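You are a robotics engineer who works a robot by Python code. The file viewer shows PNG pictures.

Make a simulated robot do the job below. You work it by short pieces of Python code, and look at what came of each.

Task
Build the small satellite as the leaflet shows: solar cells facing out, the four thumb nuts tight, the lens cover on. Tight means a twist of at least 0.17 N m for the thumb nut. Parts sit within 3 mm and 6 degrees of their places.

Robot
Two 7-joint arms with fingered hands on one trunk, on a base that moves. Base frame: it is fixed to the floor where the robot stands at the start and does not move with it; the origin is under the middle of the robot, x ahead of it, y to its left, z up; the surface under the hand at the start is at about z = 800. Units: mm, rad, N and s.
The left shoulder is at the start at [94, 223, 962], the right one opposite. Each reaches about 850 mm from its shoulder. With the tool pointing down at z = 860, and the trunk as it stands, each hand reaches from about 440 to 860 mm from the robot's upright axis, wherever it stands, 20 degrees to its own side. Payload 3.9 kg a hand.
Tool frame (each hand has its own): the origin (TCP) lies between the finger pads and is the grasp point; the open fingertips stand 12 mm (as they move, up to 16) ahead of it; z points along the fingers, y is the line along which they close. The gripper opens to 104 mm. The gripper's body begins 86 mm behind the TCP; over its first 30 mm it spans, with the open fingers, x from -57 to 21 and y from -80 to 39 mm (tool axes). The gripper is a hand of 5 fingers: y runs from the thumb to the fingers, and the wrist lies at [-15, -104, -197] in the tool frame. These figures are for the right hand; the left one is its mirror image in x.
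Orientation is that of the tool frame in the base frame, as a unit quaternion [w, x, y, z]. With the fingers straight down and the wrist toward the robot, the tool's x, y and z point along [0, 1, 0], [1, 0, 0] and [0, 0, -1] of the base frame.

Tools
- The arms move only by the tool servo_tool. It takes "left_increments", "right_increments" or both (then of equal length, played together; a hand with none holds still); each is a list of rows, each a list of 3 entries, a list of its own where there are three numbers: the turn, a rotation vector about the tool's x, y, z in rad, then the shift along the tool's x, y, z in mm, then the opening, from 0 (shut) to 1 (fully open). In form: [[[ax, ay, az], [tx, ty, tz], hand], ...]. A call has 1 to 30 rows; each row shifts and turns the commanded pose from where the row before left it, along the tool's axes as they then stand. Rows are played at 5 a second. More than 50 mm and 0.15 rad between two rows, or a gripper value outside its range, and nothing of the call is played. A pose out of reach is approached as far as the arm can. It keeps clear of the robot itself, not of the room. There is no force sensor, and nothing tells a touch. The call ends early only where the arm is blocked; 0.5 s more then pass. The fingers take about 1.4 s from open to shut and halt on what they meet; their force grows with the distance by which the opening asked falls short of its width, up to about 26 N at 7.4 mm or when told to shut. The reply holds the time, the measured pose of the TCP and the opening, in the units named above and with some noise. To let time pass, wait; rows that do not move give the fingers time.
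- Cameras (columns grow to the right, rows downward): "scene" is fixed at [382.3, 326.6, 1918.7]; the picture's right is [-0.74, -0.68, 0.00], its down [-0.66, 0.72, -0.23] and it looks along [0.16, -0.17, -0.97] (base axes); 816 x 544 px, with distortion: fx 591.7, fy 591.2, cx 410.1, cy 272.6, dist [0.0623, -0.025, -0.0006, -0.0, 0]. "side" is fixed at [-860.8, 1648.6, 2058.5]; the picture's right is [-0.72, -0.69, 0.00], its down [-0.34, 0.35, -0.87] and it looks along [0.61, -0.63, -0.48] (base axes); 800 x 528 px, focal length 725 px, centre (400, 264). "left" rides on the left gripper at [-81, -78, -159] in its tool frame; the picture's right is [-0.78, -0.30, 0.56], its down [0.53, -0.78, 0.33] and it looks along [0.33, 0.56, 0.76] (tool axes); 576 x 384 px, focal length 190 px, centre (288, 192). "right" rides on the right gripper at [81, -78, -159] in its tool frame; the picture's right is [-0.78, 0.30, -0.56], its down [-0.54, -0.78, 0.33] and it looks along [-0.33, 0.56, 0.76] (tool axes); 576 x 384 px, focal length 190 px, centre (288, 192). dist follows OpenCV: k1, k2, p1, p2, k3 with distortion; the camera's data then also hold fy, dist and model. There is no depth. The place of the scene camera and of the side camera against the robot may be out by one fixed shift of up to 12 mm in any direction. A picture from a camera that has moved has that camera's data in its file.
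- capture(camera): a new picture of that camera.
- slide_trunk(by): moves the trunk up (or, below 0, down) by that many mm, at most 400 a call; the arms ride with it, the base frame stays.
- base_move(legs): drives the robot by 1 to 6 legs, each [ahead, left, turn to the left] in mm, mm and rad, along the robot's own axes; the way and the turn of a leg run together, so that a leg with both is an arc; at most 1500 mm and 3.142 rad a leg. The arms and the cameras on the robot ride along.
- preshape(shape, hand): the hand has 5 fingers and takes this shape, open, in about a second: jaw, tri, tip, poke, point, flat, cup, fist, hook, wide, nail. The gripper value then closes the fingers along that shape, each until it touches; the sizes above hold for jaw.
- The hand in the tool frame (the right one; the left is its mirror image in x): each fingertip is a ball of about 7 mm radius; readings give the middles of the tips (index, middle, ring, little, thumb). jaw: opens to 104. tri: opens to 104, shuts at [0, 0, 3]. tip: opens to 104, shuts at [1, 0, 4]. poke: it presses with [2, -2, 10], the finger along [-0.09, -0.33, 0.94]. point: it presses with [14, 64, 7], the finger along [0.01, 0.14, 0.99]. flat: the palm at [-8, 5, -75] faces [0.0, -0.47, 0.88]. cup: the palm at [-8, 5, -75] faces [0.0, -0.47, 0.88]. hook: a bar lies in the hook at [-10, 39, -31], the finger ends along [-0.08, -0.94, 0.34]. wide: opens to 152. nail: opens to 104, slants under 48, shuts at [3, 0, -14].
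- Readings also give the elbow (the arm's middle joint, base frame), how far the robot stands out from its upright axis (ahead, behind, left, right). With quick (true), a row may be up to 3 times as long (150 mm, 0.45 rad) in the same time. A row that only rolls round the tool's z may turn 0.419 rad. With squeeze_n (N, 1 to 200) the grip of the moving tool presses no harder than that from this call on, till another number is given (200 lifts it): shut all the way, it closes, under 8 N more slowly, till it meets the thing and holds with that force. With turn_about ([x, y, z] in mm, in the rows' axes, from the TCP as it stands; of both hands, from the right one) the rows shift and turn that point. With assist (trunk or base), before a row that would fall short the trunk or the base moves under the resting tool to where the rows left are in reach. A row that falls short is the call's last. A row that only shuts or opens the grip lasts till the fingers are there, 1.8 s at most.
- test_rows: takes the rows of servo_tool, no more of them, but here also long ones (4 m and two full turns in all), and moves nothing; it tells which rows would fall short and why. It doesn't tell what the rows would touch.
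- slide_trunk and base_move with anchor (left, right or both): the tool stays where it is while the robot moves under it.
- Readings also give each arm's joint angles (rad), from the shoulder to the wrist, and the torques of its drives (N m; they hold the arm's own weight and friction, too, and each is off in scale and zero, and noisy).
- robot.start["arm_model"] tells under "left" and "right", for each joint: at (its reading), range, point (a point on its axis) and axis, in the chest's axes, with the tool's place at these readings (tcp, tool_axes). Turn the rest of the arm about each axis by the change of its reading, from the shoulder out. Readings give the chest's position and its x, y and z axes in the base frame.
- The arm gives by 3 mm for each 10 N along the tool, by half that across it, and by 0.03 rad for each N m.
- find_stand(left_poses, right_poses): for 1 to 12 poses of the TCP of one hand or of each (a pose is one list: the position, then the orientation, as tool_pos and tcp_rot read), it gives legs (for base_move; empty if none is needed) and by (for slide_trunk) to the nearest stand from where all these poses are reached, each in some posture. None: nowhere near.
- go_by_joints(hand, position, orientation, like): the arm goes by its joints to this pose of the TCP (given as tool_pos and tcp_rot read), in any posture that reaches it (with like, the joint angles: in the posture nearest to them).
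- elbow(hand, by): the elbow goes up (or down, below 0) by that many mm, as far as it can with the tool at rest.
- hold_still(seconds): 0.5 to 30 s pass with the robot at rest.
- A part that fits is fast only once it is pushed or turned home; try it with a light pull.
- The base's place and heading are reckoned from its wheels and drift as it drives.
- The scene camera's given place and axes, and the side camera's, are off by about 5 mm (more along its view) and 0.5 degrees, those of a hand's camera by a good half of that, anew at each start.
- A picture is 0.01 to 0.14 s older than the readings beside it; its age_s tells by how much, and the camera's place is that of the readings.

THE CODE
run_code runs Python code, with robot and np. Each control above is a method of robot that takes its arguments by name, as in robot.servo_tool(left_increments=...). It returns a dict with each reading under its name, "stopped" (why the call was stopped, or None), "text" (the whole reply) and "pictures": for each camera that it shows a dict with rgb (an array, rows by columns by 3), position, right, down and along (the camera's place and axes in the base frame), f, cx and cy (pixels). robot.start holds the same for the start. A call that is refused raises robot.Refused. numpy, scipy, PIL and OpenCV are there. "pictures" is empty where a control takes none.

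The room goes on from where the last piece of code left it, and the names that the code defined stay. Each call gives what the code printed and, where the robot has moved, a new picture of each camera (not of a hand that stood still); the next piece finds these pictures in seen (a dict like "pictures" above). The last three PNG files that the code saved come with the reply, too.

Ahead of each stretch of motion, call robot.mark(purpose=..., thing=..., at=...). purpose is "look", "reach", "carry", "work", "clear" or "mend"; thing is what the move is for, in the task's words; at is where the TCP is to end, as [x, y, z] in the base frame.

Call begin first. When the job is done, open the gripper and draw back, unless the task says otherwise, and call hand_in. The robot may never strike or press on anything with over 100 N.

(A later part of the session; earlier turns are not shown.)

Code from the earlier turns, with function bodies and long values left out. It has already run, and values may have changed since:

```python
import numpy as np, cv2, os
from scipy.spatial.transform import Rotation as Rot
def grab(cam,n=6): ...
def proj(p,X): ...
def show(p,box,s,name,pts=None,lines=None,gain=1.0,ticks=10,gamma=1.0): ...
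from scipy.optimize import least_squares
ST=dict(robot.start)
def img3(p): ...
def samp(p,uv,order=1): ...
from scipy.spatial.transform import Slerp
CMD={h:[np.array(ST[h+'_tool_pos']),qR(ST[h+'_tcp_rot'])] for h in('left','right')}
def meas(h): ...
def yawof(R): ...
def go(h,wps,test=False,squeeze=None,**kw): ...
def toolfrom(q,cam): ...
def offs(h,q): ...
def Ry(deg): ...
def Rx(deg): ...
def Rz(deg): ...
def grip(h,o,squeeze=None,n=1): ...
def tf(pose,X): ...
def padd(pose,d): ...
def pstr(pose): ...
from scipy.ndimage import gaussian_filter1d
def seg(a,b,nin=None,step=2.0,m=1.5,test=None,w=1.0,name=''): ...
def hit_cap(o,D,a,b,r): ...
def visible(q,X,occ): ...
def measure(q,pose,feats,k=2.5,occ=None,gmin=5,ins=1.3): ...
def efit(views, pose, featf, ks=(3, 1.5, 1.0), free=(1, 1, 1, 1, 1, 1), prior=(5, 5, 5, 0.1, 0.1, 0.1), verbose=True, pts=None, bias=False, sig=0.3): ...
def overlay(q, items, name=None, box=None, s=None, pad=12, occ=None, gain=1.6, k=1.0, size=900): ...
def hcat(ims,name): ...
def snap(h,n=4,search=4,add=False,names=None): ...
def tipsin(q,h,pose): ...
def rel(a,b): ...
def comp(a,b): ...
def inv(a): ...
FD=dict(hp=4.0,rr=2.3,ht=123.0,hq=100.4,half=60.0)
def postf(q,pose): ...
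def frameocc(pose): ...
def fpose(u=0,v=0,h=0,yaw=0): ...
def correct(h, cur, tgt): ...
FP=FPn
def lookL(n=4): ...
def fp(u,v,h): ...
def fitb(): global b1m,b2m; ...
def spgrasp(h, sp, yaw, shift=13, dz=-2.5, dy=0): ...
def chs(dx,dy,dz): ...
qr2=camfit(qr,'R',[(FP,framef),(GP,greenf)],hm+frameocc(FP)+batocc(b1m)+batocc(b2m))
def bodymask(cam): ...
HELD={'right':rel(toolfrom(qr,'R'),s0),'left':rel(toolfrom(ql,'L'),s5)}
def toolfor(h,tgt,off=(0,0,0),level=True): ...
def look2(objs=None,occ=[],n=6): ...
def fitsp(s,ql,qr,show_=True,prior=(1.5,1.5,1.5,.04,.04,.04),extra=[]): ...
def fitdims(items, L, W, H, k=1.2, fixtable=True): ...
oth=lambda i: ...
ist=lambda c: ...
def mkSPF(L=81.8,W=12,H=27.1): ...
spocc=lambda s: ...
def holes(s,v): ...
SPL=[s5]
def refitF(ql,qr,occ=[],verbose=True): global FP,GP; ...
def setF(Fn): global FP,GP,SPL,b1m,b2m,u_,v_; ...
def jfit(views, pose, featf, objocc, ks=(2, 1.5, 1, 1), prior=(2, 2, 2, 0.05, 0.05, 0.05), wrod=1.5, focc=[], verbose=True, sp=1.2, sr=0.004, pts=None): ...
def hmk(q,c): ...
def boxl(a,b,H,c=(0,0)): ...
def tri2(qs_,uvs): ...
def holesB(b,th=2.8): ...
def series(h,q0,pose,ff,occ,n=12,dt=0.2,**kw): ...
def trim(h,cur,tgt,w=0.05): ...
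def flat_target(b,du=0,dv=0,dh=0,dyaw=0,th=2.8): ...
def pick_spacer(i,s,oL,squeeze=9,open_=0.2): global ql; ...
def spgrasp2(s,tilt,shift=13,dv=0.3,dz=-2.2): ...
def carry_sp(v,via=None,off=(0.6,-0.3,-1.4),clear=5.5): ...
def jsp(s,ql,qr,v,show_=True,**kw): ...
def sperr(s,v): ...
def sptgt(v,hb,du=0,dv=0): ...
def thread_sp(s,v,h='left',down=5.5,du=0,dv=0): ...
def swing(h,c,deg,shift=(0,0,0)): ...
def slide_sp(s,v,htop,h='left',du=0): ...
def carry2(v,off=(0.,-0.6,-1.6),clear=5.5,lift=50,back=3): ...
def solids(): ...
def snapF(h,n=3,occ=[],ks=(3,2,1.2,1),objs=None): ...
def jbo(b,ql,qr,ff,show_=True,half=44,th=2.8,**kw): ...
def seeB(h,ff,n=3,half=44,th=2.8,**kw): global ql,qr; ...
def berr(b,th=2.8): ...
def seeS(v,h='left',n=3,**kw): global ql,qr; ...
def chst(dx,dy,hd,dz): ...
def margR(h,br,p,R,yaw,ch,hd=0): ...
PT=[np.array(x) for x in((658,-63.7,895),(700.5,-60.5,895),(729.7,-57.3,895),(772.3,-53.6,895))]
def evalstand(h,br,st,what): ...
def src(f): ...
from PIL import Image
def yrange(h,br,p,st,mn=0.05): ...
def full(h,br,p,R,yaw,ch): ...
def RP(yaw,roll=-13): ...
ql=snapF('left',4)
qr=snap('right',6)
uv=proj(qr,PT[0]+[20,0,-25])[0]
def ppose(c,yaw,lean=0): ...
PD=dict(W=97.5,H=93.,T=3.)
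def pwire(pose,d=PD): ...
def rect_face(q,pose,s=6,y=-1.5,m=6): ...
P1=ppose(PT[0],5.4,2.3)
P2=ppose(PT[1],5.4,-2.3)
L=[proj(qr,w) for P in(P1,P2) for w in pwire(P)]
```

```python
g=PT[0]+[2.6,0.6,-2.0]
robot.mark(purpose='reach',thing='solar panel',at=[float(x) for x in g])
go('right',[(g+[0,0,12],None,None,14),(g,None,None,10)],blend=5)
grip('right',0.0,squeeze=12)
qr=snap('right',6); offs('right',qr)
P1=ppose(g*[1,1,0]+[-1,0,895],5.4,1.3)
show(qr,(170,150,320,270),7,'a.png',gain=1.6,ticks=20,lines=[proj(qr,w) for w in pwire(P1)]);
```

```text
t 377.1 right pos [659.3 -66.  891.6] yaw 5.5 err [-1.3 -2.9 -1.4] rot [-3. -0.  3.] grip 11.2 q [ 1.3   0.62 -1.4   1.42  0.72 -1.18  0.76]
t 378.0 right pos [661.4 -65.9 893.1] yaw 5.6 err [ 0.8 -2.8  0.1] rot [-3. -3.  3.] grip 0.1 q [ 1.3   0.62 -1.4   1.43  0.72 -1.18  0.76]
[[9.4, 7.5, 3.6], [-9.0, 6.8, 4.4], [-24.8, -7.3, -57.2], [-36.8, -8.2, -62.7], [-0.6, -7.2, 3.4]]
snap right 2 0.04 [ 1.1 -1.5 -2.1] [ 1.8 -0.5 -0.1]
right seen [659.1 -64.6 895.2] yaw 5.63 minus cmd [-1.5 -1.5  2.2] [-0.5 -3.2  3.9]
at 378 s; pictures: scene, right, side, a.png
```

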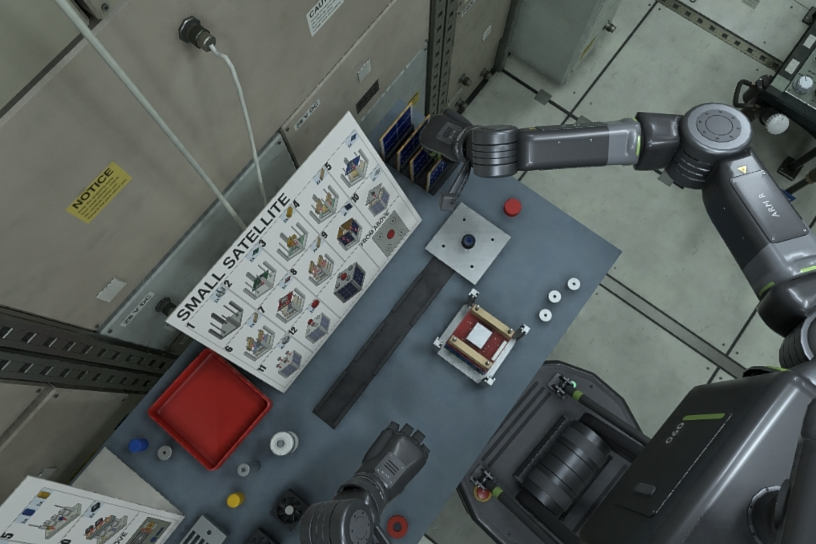

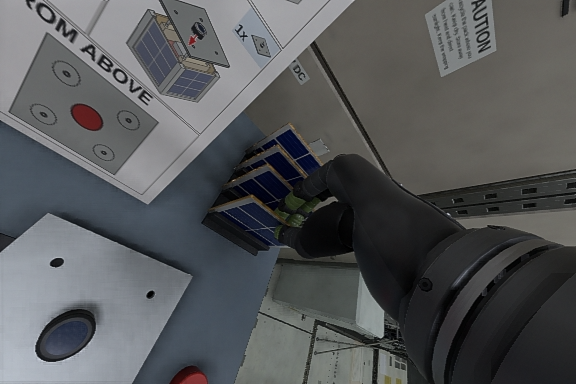

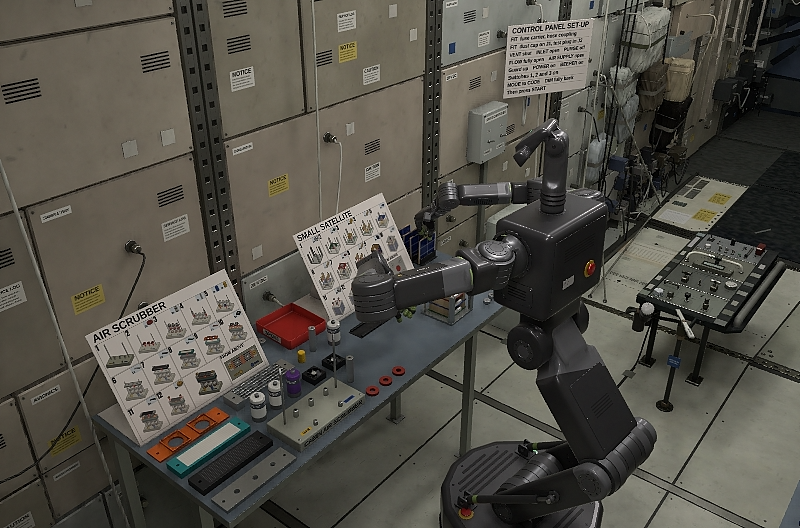

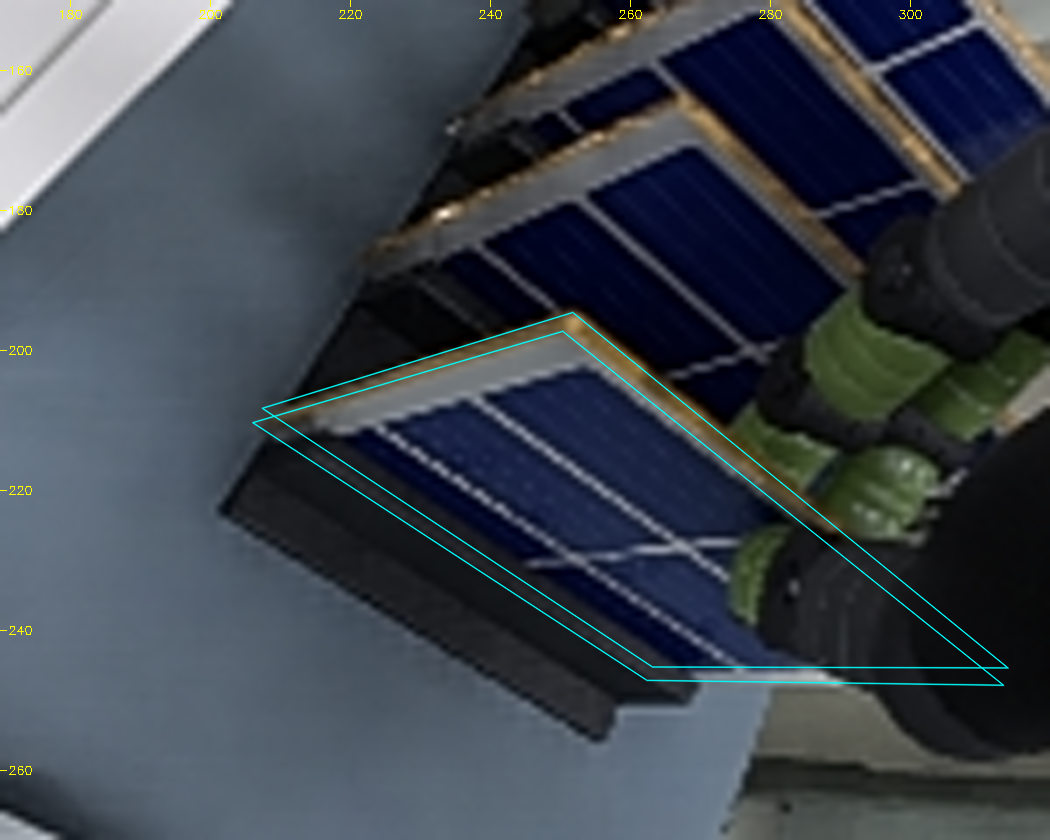

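```python
_measure0=globals().get('_measure0',measure)
def measure(q,pose,feats,k=2.5,occ=None,gmin=5,ins=1.3):
    idx=[i for i,F in enumerate(feats) if not F.get('ridge')]
    out=[m[:4]+(idx[m[4]],)+m[5:] for m in _measure0(q,pose,[feats[i] for i in idx],k,occ,gmin,ins)]
    H,W=q['rgb'].shape[:2]; s=np.arange(-k-3,k+3.01,.125)
    for fi,F in enumerate(feats):
        if not F.get('ridge'): continue
        X=tf(pose,F['P']); uv=proj(q,X); t=proj(q,tf(pose,F['P']+0.2*F['T']))-uv; t/=np.linalg.norm(t,axis=1)[:,None]; n=np.c_[-t[:,1],t[:,0]]
        ok=visible(q,X,occ)&(uv[:,0]>4)&(uv[:,0]<W-4)&(uv[:,1]>4)&(uv[:,1]<H-4)
        if not ok.any(): continue
        I=sum(samp(q,uv[ok][:,None]+s[None,:,None]*n[ok][:,None]+o*t[ok][:,None],3) for o in(-1,-.5,0,.5,1))/5
        y=I@np.array([.5,.5,0]); g=-gaussian_filter1d(y,5.,axis=1,order=2)*64
        for j,i in enumerate(np.where(ok)[0]):
            gg=g[j]; pk=np.where((gg[1:-1]>=gg[:-2])&(gg[1:-1]>gg[2:])&(gg[1:-1]>6)&(np.abs(s[1:-1])<=k))[0]+1
            pk=[a for a in pk if isc(I[j,max(0,a-18)]) and isc(I[j,min(len(s)-1,a+18)])]
            if not len(pk): continue
            a=max(pk,key=lambda a:gg[a]*np.exp(-s[a]**2/(2*k*k))); den=gg[a-1]-2*gg[a]+gg[a+1]; ss=s[a]+(0.0625*(gg[a-1]-gg[a+1])/den if den<0 else 0)
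            out.append((F['P'][i],uv[i]+ss*n[i],n[i],F['w'],fi,ss,i))
    return out
isc=lambda a:a[2]>a[0]*1.5+2 and a[2]>a[1]*1.3+2          # blue cell
isgold=lambda a:a[0]>a[2]*1.25+2 and a[0]>=a[1]
PD.update(CX=42.6,z1=-32.,z2=-61.5,zt=-3.5,zb=-89.8)
def panf(q,pose,d=None):
    d=d or PD; W,H,T,CX=d['W']/2,d['H'],d['T']/2,d['CX']; c=(q['position']-pose[0])@pose[1]; F=[]
    def add(f,**k): f.update(k); F.append(f)
    if c[1]<-T:
        for z in(d['z1'],d['z2']):
            for sg in(1,-1): add(seg((sg*3,-T,z),(sg*CX,-T,z),None,step=2,m=2.5,name='h'),ridge=1)
        for a,b in((d['zt'],d['z1']),(d['z1'],d['z2']),(d['z2'],d['zb'])):
            add(seg((0,-T,a),(0,-T,b),None,step=3,m=5,name='v'),ridge=1)
            for sg in(1,-1): add(seg((sg*CX,-T,a),(sg*CX,-T,b),(-sg,0,0),step=3,m=4,test=lambda a,b:isc(a) and b[0]>a[0]+12,name='cell'),pol=(-.6,-.6,0))
        for sg in(1,-1):
            if sg*c[0]>W+15:
                add(seg((sg*W,-T,0),(sg*W,-T,-H),(-sg,0,0),step=3,m=3,test=lambda a,b:b[0]-b[2]>a[0]-a[2]+8 and not isc(a),name='wg',w=.5),pol=(0,0,1))
                add(seg((sg*W,T,0),(sg*W,T,-H),(0,-1,0),step=3,m=3,test=lambda a,b:isgold(a) and not isgold(b),name='go',w=.5))
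            else: add(seg((sg*W,-T,0),(sg*W,-T,-H),(-sg,0,0),step=3,m=3,test=lambda a,b:not isc(a) and a.sum()>b.sum()*1.15,name='wo',w=.5))
        add(seg((-W,T,0),(W,T,0),(0,-1,0),step=2,m=2,test=lambda a,b:isgold(a) and not isgold(b),name='top',w=.5))
    else:
        t=lambda a,b:isgold(a) and not isgold(b)
        for sg in(1,-1):
            y=-T if sg*c[0]>W else T
            add(seg((sg*W,y,0),(sg*W,y,-H),(-sg,0,0) if y>0 else (0,1,0),step=2.5,m=3,test=t,name='bs'))
        add(seg((-W,-T,0),(W,-T,0),(0,1,0),step=2,m=2,test=t,name='bt')); add(seg((-W,T,-H),(W,T,-H),(0,0,1),step=2,m=2,test=t,name='bb'))
    return F
def resid(q,pose,ff,occ,k=1.2):
    F=ff(q,pose); o={}
    for m in measure(q,pose,F,k,occ): o.setdefault((F[m[4]]['name'],m[4]),[]).append(m[5])
    print({'%s%d'%k:(len(v),round(float(np.median(v)),2)) for k,v in o.items()})
def rackocc(P): return [('box',(P[0]*[1,1,0]+[0,0,800],Rz(5.4-90)),np.array([-44,-20,0.]),np.array([44,20,21.]))]
P1=efit([(qr,hmk(qr,'R')+rackocc(P1))],P1,panf,ks=(2,1.5,1,1),prior=(3,3,3,.04,.04,.04))
resid(qr,P1,panf,hmk(qr,'R')+rackocc(P1))
overlay(qr,[(P1,panf(qr,P1))],'a.png',occ=hmk(qr,'R')+rackocc(P1))
qr['st']=dict(ST); print(tipsin(qr,'right',P1))
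HELD['right']=rel(toolfrom(qr,'R'),P1); print(HELD['right'])
```

```text
p [658.84 -62.56 898.56] yaw -84.14 pitch -0.99 roll 1.05 n,med [(141, 0.09)] sd [0.61 0.44 1.04] [0.23 0.21 0.17] 
{'cell6': (7, -0.06), 'cell9': (7, -0.12), 'cell11': (3, 0.06), 'cell12': (3, -0.0), 'wo13': (1, -0.75), 'wg14': (29, 0.14), 'go15': (24, 0.46), 'top16': (11, -0.09), 'h0': (1, -0.01), 'h1': (17, 0.02), 'h2': (16, -0.01), 'h3': (17, -0.0), 'v7': (5, -0.08), 'v10': (1, -0.13)}
[[-6.4  7.4 -9. ]
 [11.7  6.7 -6. ]
 [14.2 -6.5 57.8]
 [24.8 -7.3 65.7]
 [ 3.2 -7.3 -6.5]]
(array([ 1.2062904 , -0.00033812, -3.78208627]), array([[-0.97791886,  0.00089837, -0.20898299],
       [ 0.0042054 ,  0.99987287, -0.01538056],
       [ 0.2089426 , -0.0159198 , -0.97779832]]))
at 378 s; pictures: a.png
```

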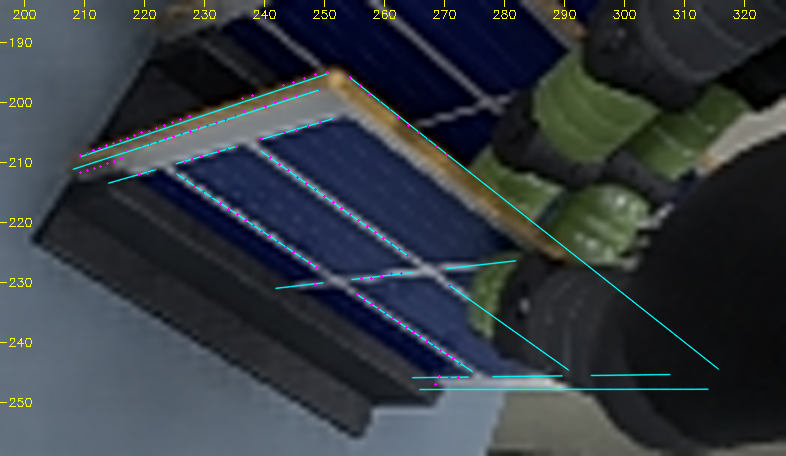

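```python
HELD['right']=(HELD['right'][0]+[0,0,0.8],HELD['right'][1])
SV=55.3
SIDE={'right':((0,-SV),90),'far':((SV,0),180),'near':((-SV,0),0),'left':((0,SV),-90)}
def ptgt(side,hb,roll=0.):
    # panel pose with the middle of its bottom edge at height hb; roll>0 lowers the corner on the camera's side (x<0)
    (u,v),a=SIDE[side]; R=FP[1]@Rz(a-90)@Ry(-roll)
    return (fp(u,v,hb)+R@[0,0,PD['H']],R)
def pcorn(P,side,verbose=True):
    (u,v),a=SIDE[side]; S=(fp(u,v,0),FP[1]@Rz(a-90)); W=PD['W']/2
    o=(tf(P,np.array([[-W,0,-PD['H']],[W,0,-PD['H']],[-W,0,0],[W,0,0]]))-S[0])@S[1]; o[:,0]-=[-W,W,-W,W]
    if verbose: print(' corners (along, inward, height): A',o[0].round(2),'B',o[1].round(2),'topA',o[2].round(1),'topB',o[3].round(1))
    return o
tg=ptgt('right',110,4); pcorn(tg,'right')
pT,RT=comp(tg,inv(HELD['right'])); pT=pT-[1.,0.5,0]
print(pT,yawof(RT))
p0,R0=CMD['right']
robot.mark(purpose='carry',thing='solar panel',at=[float(x) for x in pT])
Rm=Slerp([0,1],Rot.from_matrix([R0,RT]))
wp=[(p0+[0,0,42],None,None,12),(np.array([600,-50,990.]),Rm(.2).as_matrix(),None,32),(np.array([425,35,1012.]),Rm(.93).as_matrix(),None,36),(pT,RT,None,20)]
go('right',wp,blend=[14,50,35],test=True)
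go('right',wp,blend=[14,50,35],w=0.12)
print(ST['right_fingertips'])
def panocc(P): return [('box',P,np.array([-PD['W']/2-1,-2.5,-PD['H']-1]),np.array([PD['W']/2+1,2.5,1]))]
oc=panocc(comp(meas('right'),HELD['right'])); ql=snapF('left',4,oc); qr=snapF('right',4,oc)
P=comp(toolfrom(qr,'R'),HELD['right'])
hcat([overlay(q,[(P,panf(q,P)),(FP,postf(q,FP))],None,k=0,size=700) for q in(ql,qr)],'a.png')
```

```text
corners (along, inward, height): A [  0.12  -0.   106.6 ] B [ -0.12  -0.   113.4 ] topA [ -6.4  -0.  199.4] topB [ -6.6  -0.  206.2]
[ 386.64633854   89.51201755 1000.05676431] 96.01226179482887
20 rows; every row is in reach
right fingertips at the last pose, as now bent (base frame): [[379.0, 95.0, 994.0], [397.0, 97.0, 999.0], [396.0, 84.0, 1062.0], [406.0, 84.0, 1071.0], [389.0, 82.0, 997.0]]
t 383.3 right pos [387.9  90.8 998.7] yaw 96.0 err [ 1.3  1.3 -1.4] rot [-4. -2. -1.] grip 0.1 q [ 1.42  0.85 -1.32  2.26  1.48 -1.05 -0.36]
[[9.5, 6.0, 4.3], [-9.0, 6.8, 4.4], [-24.1, -3.9, -66.2], [-37.1, -4.6, -70.5], [-0.6, -7.2, 3.4]]
camfit L edges 69 0.12 holes 3 moved [-0.25 -1.89 -0.95]
left seen [344.3 384.  913.9] yaw -90.21 minus cmd [-0.7 -1.  -1.1] [ 0.8 -5.  -3.7]
camfit R edges 131 0.07 holes 7 moved [0.54 0.27 0.52]
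right seen [ 388.9   90.1 1001. ] yaw 95.91 minus cmd [2.3 0.6 0.9] [-3.   0.5 -1.8]
at 383 s; pictures: scene, right, side, a.png
```

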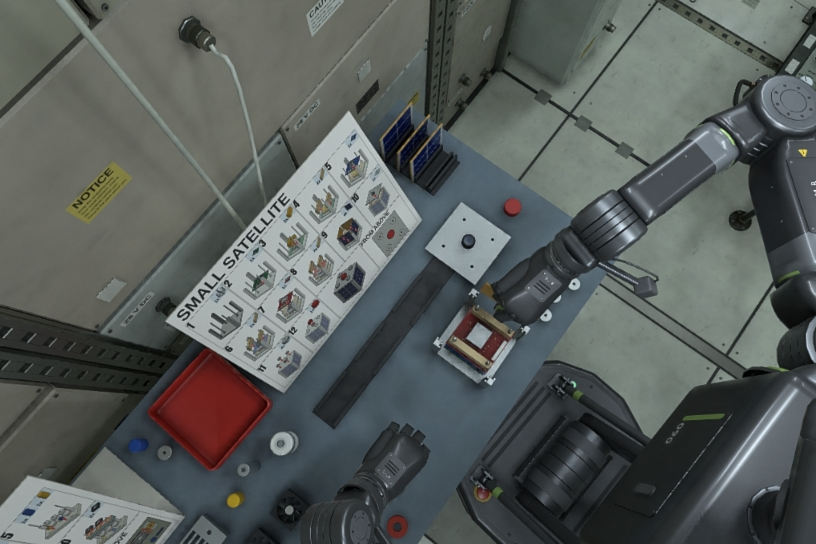

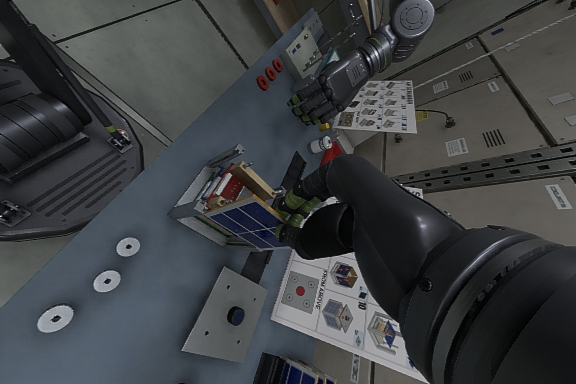

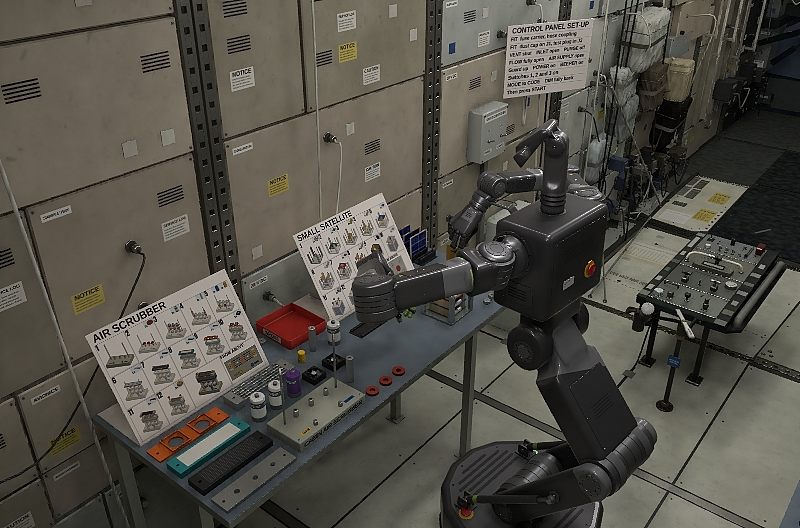

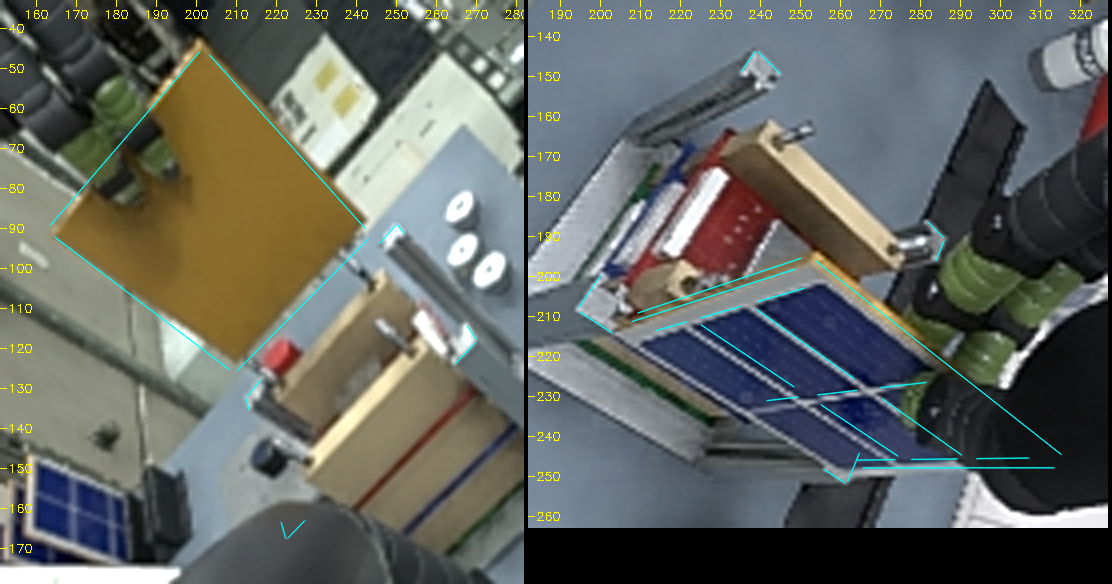

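```python
def fingocc(h,q=None):
    p,R=toolfrom(q,h[0].upper()) if q is not None else meas(h); sg=1 if h=='right' else -1; T=np.array(ST[h+'_fingertips']); o=[]
    for i in(0,1): o+=[('cap',p+R@T[i],p+R@(T[i]+[0,16,-26]),10),('cap',p+R@(T[i]+[0,16,-26]),p+R@(T[i]+[0,32,-60]),12)]
    o+=[('cap',p+R@T[4],p+R@(T[4]+[0,-16,-26]),11),('cap',p+R@(T[4]+[0,-16,-26]),p+R@(T[4]+[0,-34,-63]),20)]
    return o
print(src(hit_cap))
def padd0(P,d): return padd(P,np.array(d,float))
# coarse search over the swing angle about the top edge
def coarse(P,views,rng=8):
    best=None
    for a in np.arange(-rng,rng+.1,1.):
        Pa=(P[0],P[1]@Rx(a)); sc=0
        for q,oc in views:
            m=measure(q,Pa,panf(q,Pa),1.0,oc); sc+=sum(x[3]*np.exp(-x[5]**2/.8) for x in m)
        if best is None or sc>best[0]: best=(sc,a,Pa)
    print(' coarse',best[:2]); return best[2]
def pocc():
    return (hmk(ql,'L')+fingocc('right',qr)+frameocc(FP)+solids(), hmk(qr,'R')+frameocc(FP))
ol,orr=pocc()
P=coarse(P,[(qr,orr)])
P=efit([(qr,orr)],P,panf,ks=(2,1.5,1,1),prior=(3,3,3,.04,.04,.04)); pcorn(P,'right')
P=efit([(ql,ol),(qr,orr)],P,panf,ks=(3,2,1.5,1,1),prior=(3,3,3,.04,.04,.04)); pcorn(P,'right')
resid(ql,P,panf,ol,2); resid(qr,P,panf,orr,1.5)
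hcat([overlay(q,[(P,panf(q,P)),(FP,postf(q,FP))],None,k=1.5,occ=o,size=900) for q,o in((ql,ol),(qr,orr))],'a.png')
```

```text
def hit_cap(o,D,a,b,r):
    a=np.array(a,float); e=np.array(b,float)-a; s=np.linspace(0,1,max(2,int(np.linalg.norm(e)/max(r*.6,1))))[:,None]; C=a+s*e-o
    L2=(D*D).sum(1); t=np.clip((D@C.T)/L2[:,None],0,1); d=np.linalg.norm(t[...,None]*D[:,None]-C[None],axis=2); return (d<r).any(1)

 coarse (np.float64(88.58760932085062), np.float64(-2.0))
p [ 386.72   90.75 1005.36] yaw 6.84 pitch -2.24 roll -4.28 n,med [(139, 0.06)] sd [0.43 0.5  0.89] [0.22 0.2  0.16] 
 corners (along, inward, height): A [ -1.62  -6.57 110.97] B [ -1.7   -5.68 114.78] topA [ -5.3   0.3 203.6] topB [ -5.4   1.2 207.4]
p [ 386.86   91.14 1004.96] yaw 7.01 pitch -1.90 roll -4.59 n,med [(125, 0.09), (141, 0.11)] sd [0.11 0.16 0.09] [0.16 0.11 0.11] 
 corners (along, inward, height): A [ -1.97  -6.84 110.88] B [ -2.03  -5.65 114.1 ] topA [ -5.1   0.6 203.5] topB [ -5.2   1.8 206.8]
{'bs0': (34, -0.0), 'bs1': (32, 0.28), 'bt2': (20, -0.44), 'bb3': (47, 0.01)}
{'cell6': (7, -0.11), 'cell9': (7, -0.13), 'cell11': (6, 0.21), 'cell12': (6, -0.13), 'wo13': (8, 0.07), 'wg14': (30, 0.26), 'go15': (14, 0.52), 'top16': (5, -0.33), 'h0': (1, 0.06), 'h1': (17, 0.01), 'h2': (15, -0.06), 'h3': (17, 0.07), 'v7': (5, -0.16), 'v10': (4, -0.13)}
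at 383 s; pictures: a.png
```

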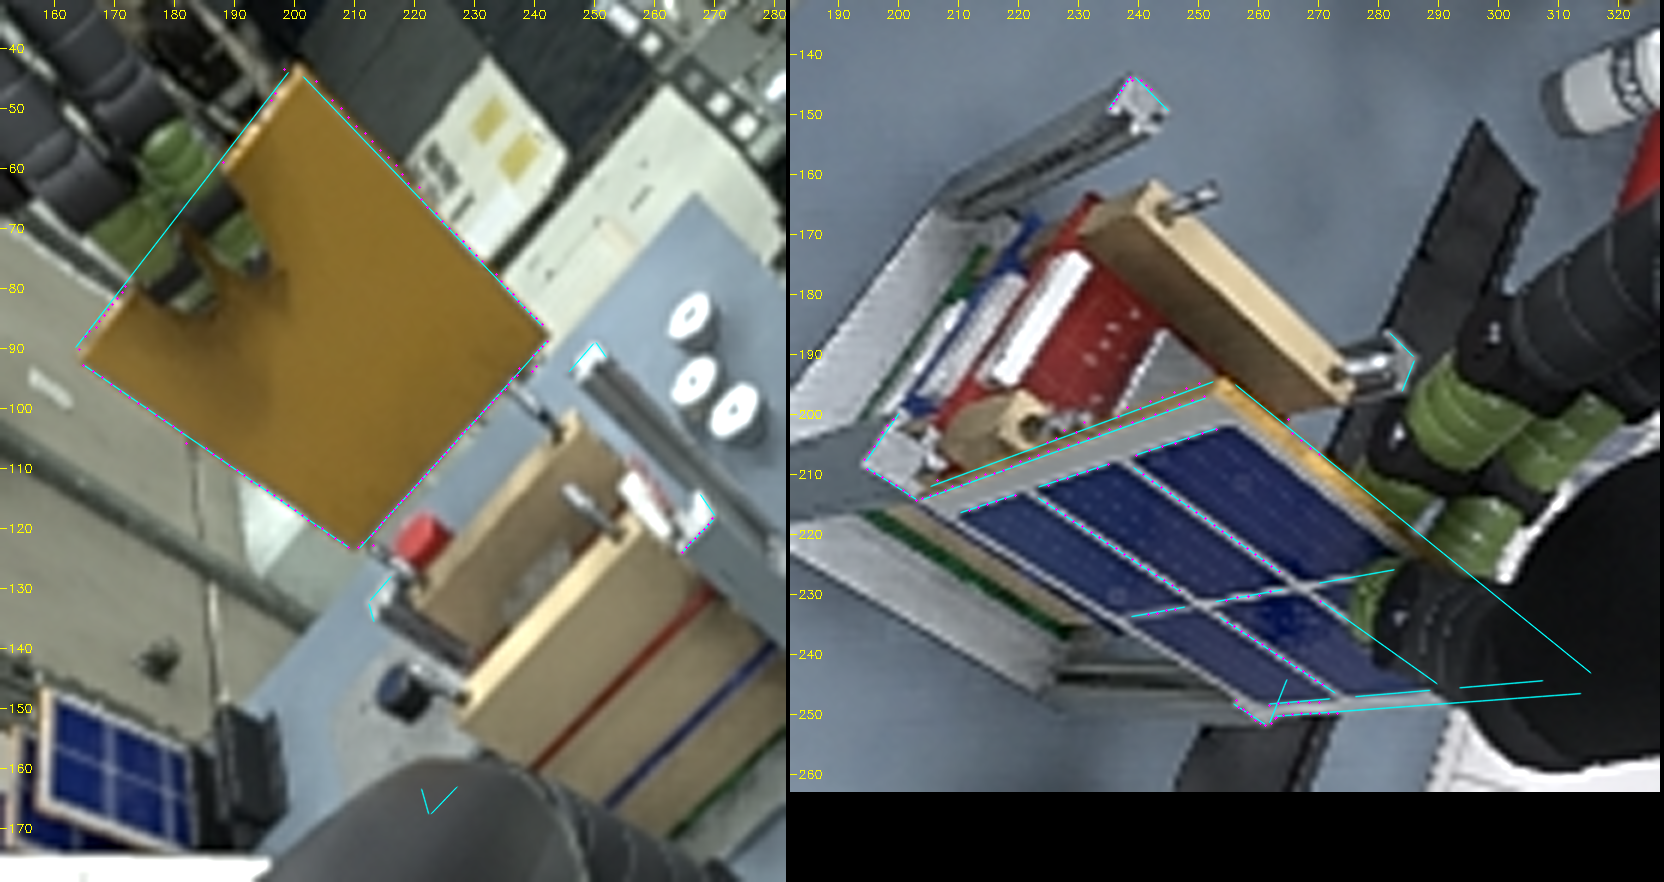

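```python
def dimfit(P,views,keys=('W','H','T','CX','z1'),sg=(1,1,.5,1,1)):
    d0=dict(PD); x=np.zeros(6+len(keys))
    def mk(x):
        d=dict(d0)
        for k,v in zip(keys,x[6:]): d[k]=d0[k]+v
        d['z2']=-d['H']-d['z1']; d['zb']=-d['H']+3.4; return d
    for k in(1.5,1,1):
        ps=padd(P,x[:6]); d=mk(x); M=[]
        for q,oc in views:
            F=panf(q,ps,d); M.append([(m[4],m[6]/(len(F[m[4]]['P'])-1),m[1],m[2],m[3]) for m in measure(q,ps,F,k,oc)])
        def f(x):
            pp=padd(P,x[:6]); dd=mk(x); r=[x[6:]/np.array(sg),x[:6]/[3,3,3,.05,.05,.05]]
            for (q,oc),m in zip(views,M):
                F=panf(q,ps,dd); X=np.array([F[a[0]]['P'][0]*(1-a[1])+F[a[0]]['P'][-1]*a[1] for a in m])
                e=((proj(q,tf(pp,X))-np.array([a[2] for a in m]))*np.array([a[3] for a in m])).sum(1)/.3; r.append(e/(1+e**2)**.4*np.array([a[4] for a in m]))
            return np.concatenate(r)
        s=least_squares(f,x,x_scale='jac'); x=s.x
    sd=np.sqrt(np.diag(np.linalg.inv(s.jac.T@s.jac))); d=mk(x)
    print({k:(round(d[k],2),round(e,2)) for k,e in zip(keys,sd[6:])},pstr(padd(P,x[:6]))); return padd(P,x[:6]),d
Pn,dn=dimfit(P,[(ql,ol),(qr,orr)])
PD.update(dn); P=Pn; pcorn(P,'right'); resid(ql,P,panf,ol,2); resid(qr,P,panf,orr,1.5)
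def watch(P,side,n=5):
    for i in range(n):
        p=grab('right',1); q=dict(qr); q.pop('spl',None); q.update({k:p[k] for k in('rgb','f32') if k in p})
        Pi=efit([(q,orr)],P,panf,ks=(2,1),prior=(.5,.5,.5,.03,.03,.03),verbose=False); o=pcorn(Pi,side,False); print('  ',o[0].round(2),o[1].round(2))
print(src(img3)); watch(P,'right')
```

```text
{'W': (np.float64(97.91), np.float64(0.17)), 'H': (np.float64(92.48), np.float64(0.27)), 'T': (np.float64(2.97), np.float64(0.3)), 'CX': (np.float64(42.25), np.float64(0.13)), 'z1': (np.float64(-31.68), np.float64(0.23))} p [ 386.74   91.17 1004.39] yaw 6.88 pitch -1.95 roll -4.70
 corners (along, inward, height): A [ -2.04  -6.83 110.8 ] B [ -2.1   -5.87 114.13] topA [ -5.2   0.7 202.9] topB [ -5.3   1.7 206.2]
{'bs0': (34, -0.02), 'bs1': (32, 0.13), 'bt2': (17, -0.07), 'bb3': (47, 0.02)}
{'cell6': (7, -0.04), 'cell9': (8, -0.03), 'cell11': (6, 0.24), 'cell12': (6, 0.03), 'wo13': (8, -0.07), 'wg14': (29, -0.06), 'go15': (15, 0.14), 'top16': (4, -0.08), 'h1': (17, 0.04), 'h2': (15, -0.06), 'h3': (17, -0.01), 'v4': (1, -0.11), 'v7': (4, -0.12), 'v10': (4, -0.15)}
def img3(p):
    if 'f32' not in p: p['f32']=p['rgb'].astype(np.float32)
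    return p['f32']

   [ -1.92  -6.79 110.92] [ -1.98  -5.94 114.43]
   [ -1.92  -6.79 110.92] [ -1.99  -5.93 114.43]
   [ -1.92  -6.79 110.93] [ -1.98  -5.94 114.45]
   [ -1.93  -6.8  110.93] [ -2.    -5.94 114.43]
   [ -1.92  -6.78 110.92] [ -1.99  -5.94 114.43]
at 383 s; pictures: none, as the robot has not moved
```

```python
def postview(q,a,b,h=99.9,s=22,lo=41,hi=64):
    g=np.arange(lo,hi,1/s); U,V=np.meshgrid(g,g)
    uv=proj(q,tf(FP,np.c_[a*U.ravel(),b*V.ravel(),np.full(U.size,h)])).reshape(*U.shape,2)
    I=samp(q,uv,3); c=np.clip(I*1.3,0,255).astype(np.uint8).copy()
    for x in(45,50,55,60):
        k=int((x-lo)*s); c[k,::4]=(255,255,0); c[::4,k]=(255,255,0)
    return c,I,g
rows=[]
for q in(qr2,qr):
    rows.append(np.hstack([postview(q,a,b)[0] for a,b in((-1,-1),(-1,1),(1,-1))]))
Image.fromarray(np.vstack(rows)).save('a.png')
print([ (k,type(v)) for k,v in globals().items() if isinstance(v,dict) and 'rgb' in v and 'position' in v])
```

```text
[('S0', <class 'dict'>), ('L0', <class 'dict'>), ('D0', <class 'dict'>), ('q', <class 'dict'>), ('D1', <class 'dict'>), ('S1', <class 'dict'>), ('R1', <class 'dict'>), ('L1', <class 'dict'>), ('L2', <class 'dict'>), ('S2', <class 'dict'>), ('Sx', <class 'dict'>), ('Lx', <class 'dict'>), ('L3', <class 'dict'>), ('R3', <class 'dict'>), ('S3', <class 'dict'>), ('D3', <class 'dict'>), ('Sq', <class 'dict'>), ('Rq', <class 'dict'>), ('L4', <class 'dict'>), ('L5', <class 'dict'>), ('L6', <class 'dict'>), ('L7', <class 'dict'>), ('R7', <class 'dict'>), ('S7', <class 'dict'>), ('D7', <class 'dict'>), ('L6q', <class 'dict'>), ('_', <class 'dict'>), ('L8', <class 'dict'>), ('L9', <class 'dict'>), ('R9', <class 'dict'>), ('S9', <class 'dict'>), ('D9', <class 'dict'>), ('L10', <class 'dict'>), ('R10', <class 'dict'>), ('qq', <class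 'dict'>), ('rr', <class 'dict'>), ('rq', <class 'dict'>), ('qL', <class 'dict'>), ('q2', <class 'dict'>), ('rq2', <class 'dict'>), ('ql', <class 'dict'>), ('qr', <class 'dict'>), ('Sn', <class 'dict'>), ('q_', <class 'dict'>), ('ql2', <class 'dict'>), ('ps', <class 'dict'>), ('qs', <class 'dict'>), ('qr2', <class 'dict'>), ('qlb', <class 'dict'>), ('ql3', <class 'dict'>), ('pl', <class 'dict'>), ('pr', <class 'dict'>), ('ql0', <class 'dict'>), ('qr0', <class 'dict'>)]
at 383 s; pictures: a.png
```

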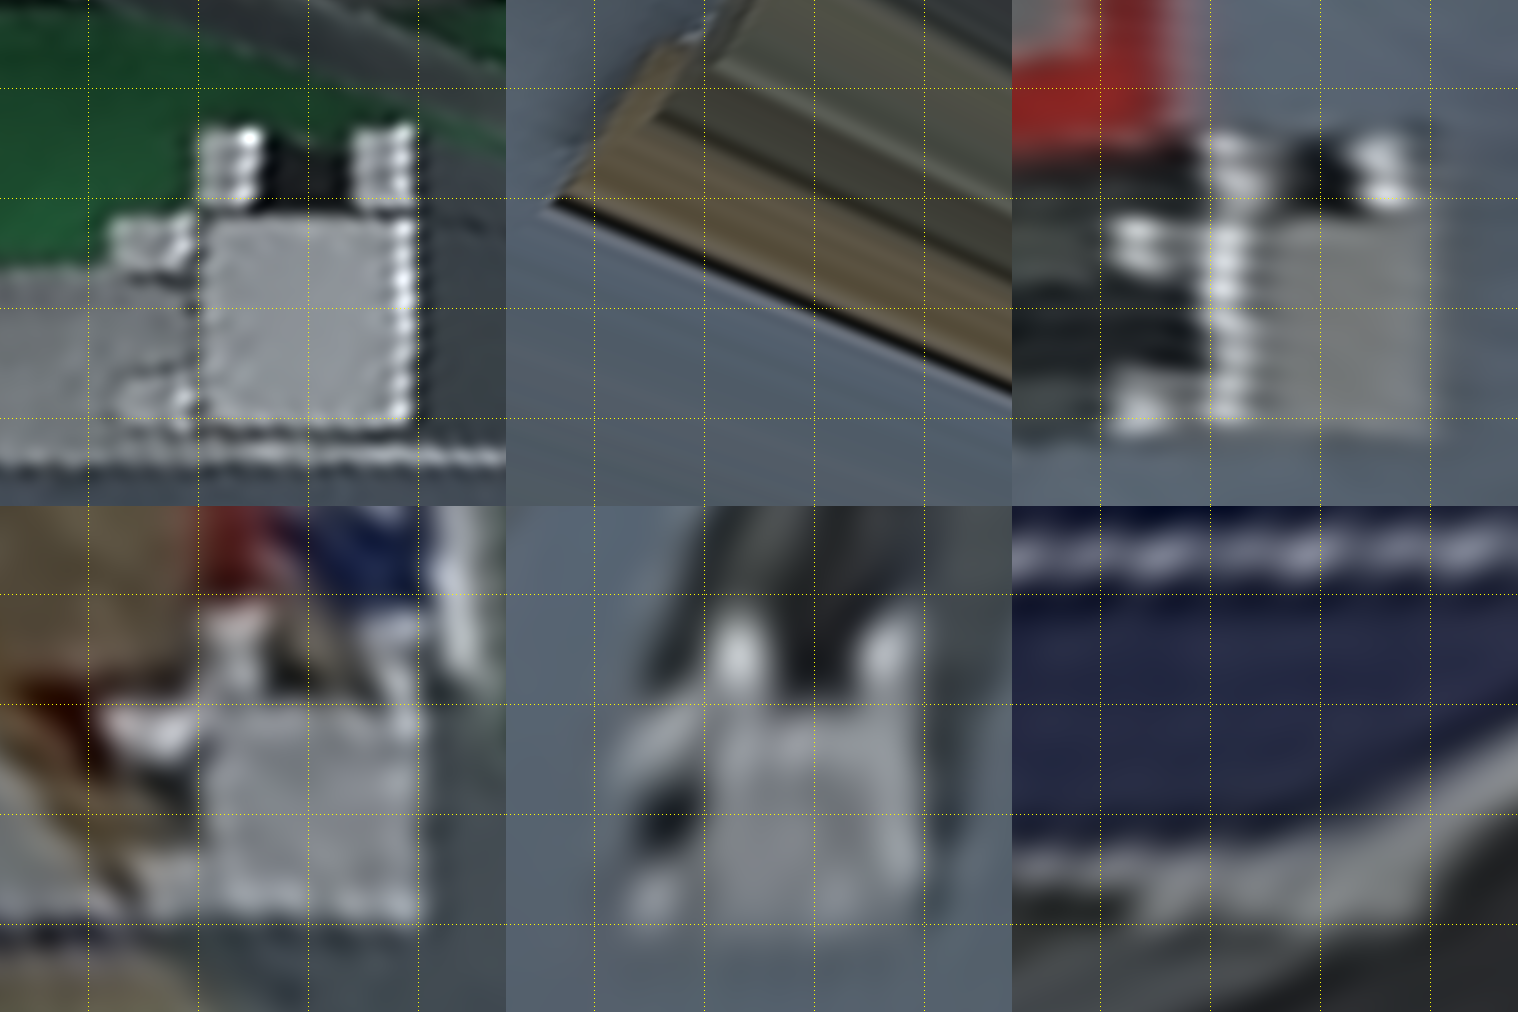

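```python
SV=55.0; FD['half']=59.9
SIDE={'right':((0,-SV),90),'far':((SV,0),180),'near':((-SV,0),0),'left':((0,SV),-90)}
def ptA(side,hA,roll,along=0.4,inw=0.):
    P=ptgt(side,100,roll); o=pcorn(P,side,False)[0]; (u,v),a=SIDE[side]; R=FP[1]@Rz(a-90)
    return (P[0]+R@(np.array([along,inw,hA])-o),P[1])
def seeP(side,n=4,rng=0,name='a.png',**kw):
    global ql,qr,P,ol,orr
    oc=panocc(comp(meas('right'),HELD['right'])); ql=snapF('left',n,oc+fingocc('right')); qr=snapF('right',n,oc)
    P0=comp(toolfrom(qr,'R'),HELD['right']); ol,orr=pocc(); P=P0
    if rng: P=coarse(P,[(qr,orr)],rng)
    P=efit([(qr,orr)],P,panf,ks=(2,1.5,1),prior=(1,1,1,.04,.04,.04),verbose=False)
    P,(ql,qr)=jfit([(ql,ol,hmk(ql,'L')+fingocc('right',qr)),(qr,orr,hmk(qr,'R'))],P,panf,panocc,focc=solids(),ks=(2,1.5,1,1),**kw)
    offs('right',qr); Hn=rel(toolfrom(qr,'R'),P); d=rel(HELD['right'],Hn); print(' in-hand change',d[0].round(2),np.degrees(Rot.from_matrix(d[1]).as_rotvec()).round(2)); HELD['right']=Hn
    o=pcorn(P,side); (u,v),a=SIDE[side]; S=(fp(u,v,0),FP[1]@Rz(a-90)); ims=[]
    for q,sz in((qr,16),(ql,14)):
        for sg in(-1,1):
            uv=proj(q,tf(S,np.array([[sg*49,0,101.]])))[0]
            L=[(proj(q,tf(S,np.array([[sg*46,-2.2,99.9],[sg*50,-2.2,99.9],[sg*50,2.2,99.9],[sg*46,2.2,99.9]]))),(255,0,255))]+[proj(q,w) for w in pwire(P,PD)]
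            x0,y0=int(uv[0]-sz),int(uv[1]-sz); f=lambda l:cv2.resize(show(q,(x0,y0,x0+2*sz,y0+2*sz),14,None,gain=1.6,ticks=0,lines=l),(420,420))
            ims.append(np.vstack([f(None),f(L)]))
    Image.fromarray(np.hstack(ims)).save(name); return o
robot.mark(purpose='carry',thing='solar panel',at=[390.,91.,994.])
HELD['right']=rel(toolfrom(qr,'R'),P)
p,R=correct('right',P,ptA('right',103.,3.)); go('right',[(p,R,None,4)],w=0.04)
o=seeP('right',rng=3)
```

```text
t 384.4 right pos [388.3  88.6 992.6] yaw 95.5 err [ 0.8 -0.5 -0.7] rot [-3. -1. -2.] grip 0.1 q [ 1.35  0.91 -1.31  2.28  1.46 -0.96 -0.4 ]
camfit L edges 89 0.14 holes 3 moved [-0.12 -1.2  -0.97]
left seen [344.1 384.4 913.9] yaw -90.18 minus cmd [-0.9 -0.6 -1.1] [-0.3 -3.3 -3.1]
camfit R edges 141 0.09 holes 7 moved [0.7  0.11 0.6 ]
right seen [388.6  88.5 993.6] yaw 95.60 minus cmd [ 1.  -0.6  0.4] [-6.  -1.  -1.3]
 coarse (np.float64(106.6692870290792), np.float64(0.0))
p [386.6   89.47 997.29] yaw 6.33 pitch -2.95 roll -0.44 [[(117, 0.08), (88, 0.13)], [(135, 0.06), (140, 0.09)]] sd [0.23 0.31 0.25] [0.17 0.12 0.17] cam [[0.1, -0.0, 0.3], [0.5, -0.1, 0.3]] bias [ 0.06 -0.01]
right seen [388.8  88.7 993.6] yaw 95.60 minus cmd [ 1.2 -0.3  0.3] [-7.2  0.2 -1.2]
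 in-hand change [ 0.05 -0.05  0.22] [-0.2   0.05 -0.02]
 corners (along, inward, height): A [ -0.78  -1.5  102.59] B [ -0.91  -1.47 107.63] topA [ -5.5  -0.8 195. ] topB [ -5.7  -0.8 200. ]
at 384 s; pictures: scene, right, side, a.png
```

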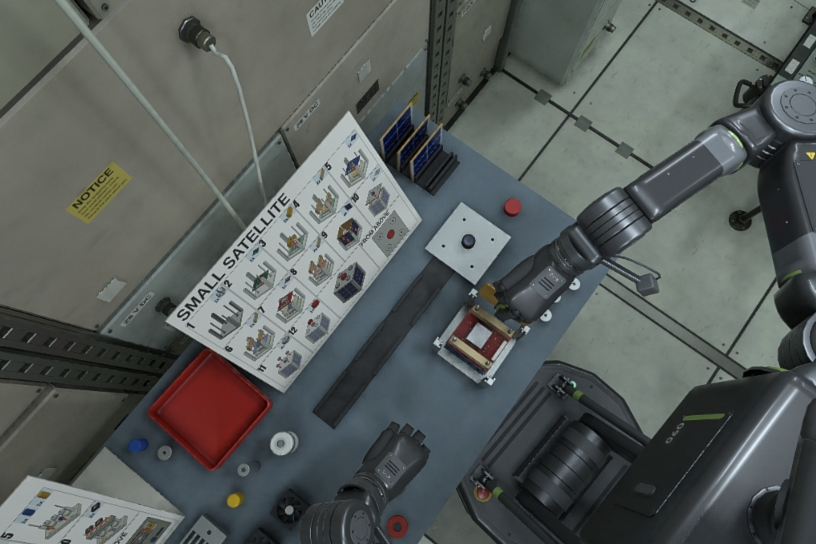

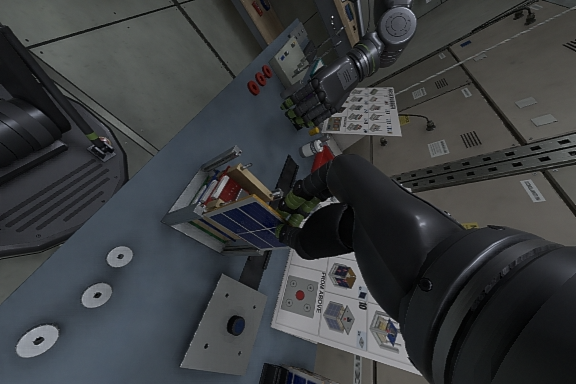

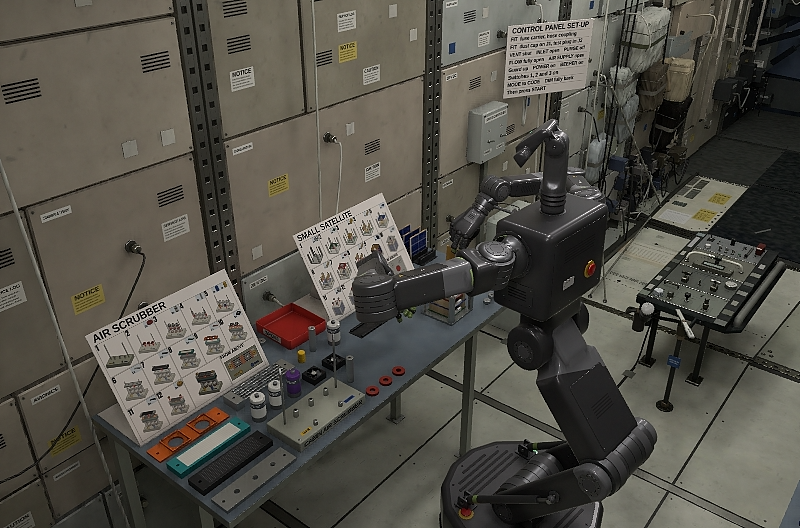

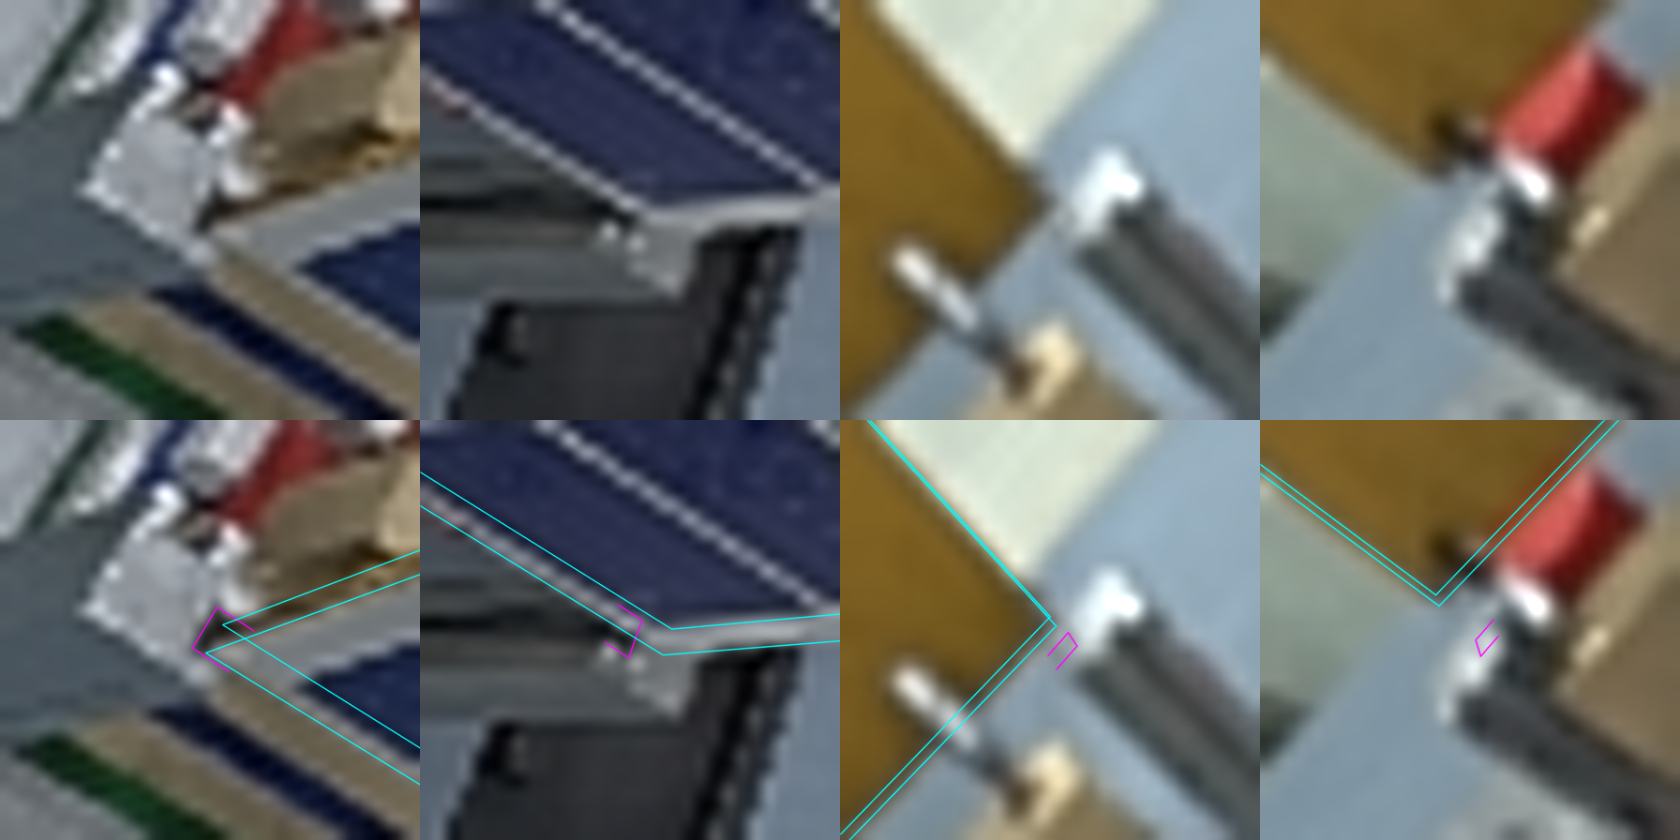

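```python
def shiftP(side,d,n=None):
    (u,v),a=SIDE[side]; R=FP[1]@Rz(a-90); go('right',[(CMD['right'][0]+R@np.array(d,float),None,None,3)])
shiftP('right',[1.2,1.5,-0.6])
o=seeP('right')
```

```text
t 385.1 right pos [388.5  91.4 991.9] yaw 95.7 err [-0.1  0.7 -0.8] rot [-3. -2. -0.] grip 0.1 q [ 1.35  0.9  -1.31  2.28  1.46 -0.96 -0.39]
camfit L edges 89 0.14 holes 3 moved [-0.36 -1.49 -0.97]
left seen [343.9 384.2 913.8] yaw -90.15 minus cmd [-1.1 -0.8 -1.2] [-0.1 -3.2 -2.6]
camfit R edges 143 0.07 holes 7 moved [0.49 0.09 0.1 ]
right seen [389.4  90.9 992.2] yaw 95.58 minus cmd [ 0.9  0.2 -0.4] [-5.9 -1.8 -1.7]
p [387.32  91.58 996.05] yaw 5.45 pitch -3.40 roll -0.03 [[(117, 0.06), (89, 0.14)], [(132, 0.05), (142, 0.07)]] sd [0.23 0.3  0.25] [0.17 0.13 0.16] cam [[0.0, -0.2, 0.3], [0.3, -0.0, 0.2]] bias [0.03 0.01]
right seen [389.6  91.1 992.2] yaw 95.58 minus cmd [ 1.   0.4 -0.5] [-6.5 -1.1 -1.7]
 in-hand change [-0.08 -0.21  0.17] [ 0.34 -0.36 -0.85]
 corners (along, inward, height): A [  0.92   1.85 101.01] B [  0.73   0.39 106.81] topA [ -4.6   2.  193.3] topB [ -4.7   0.5 199.1]
at 385 s; pictures: scene, side, a.png
```

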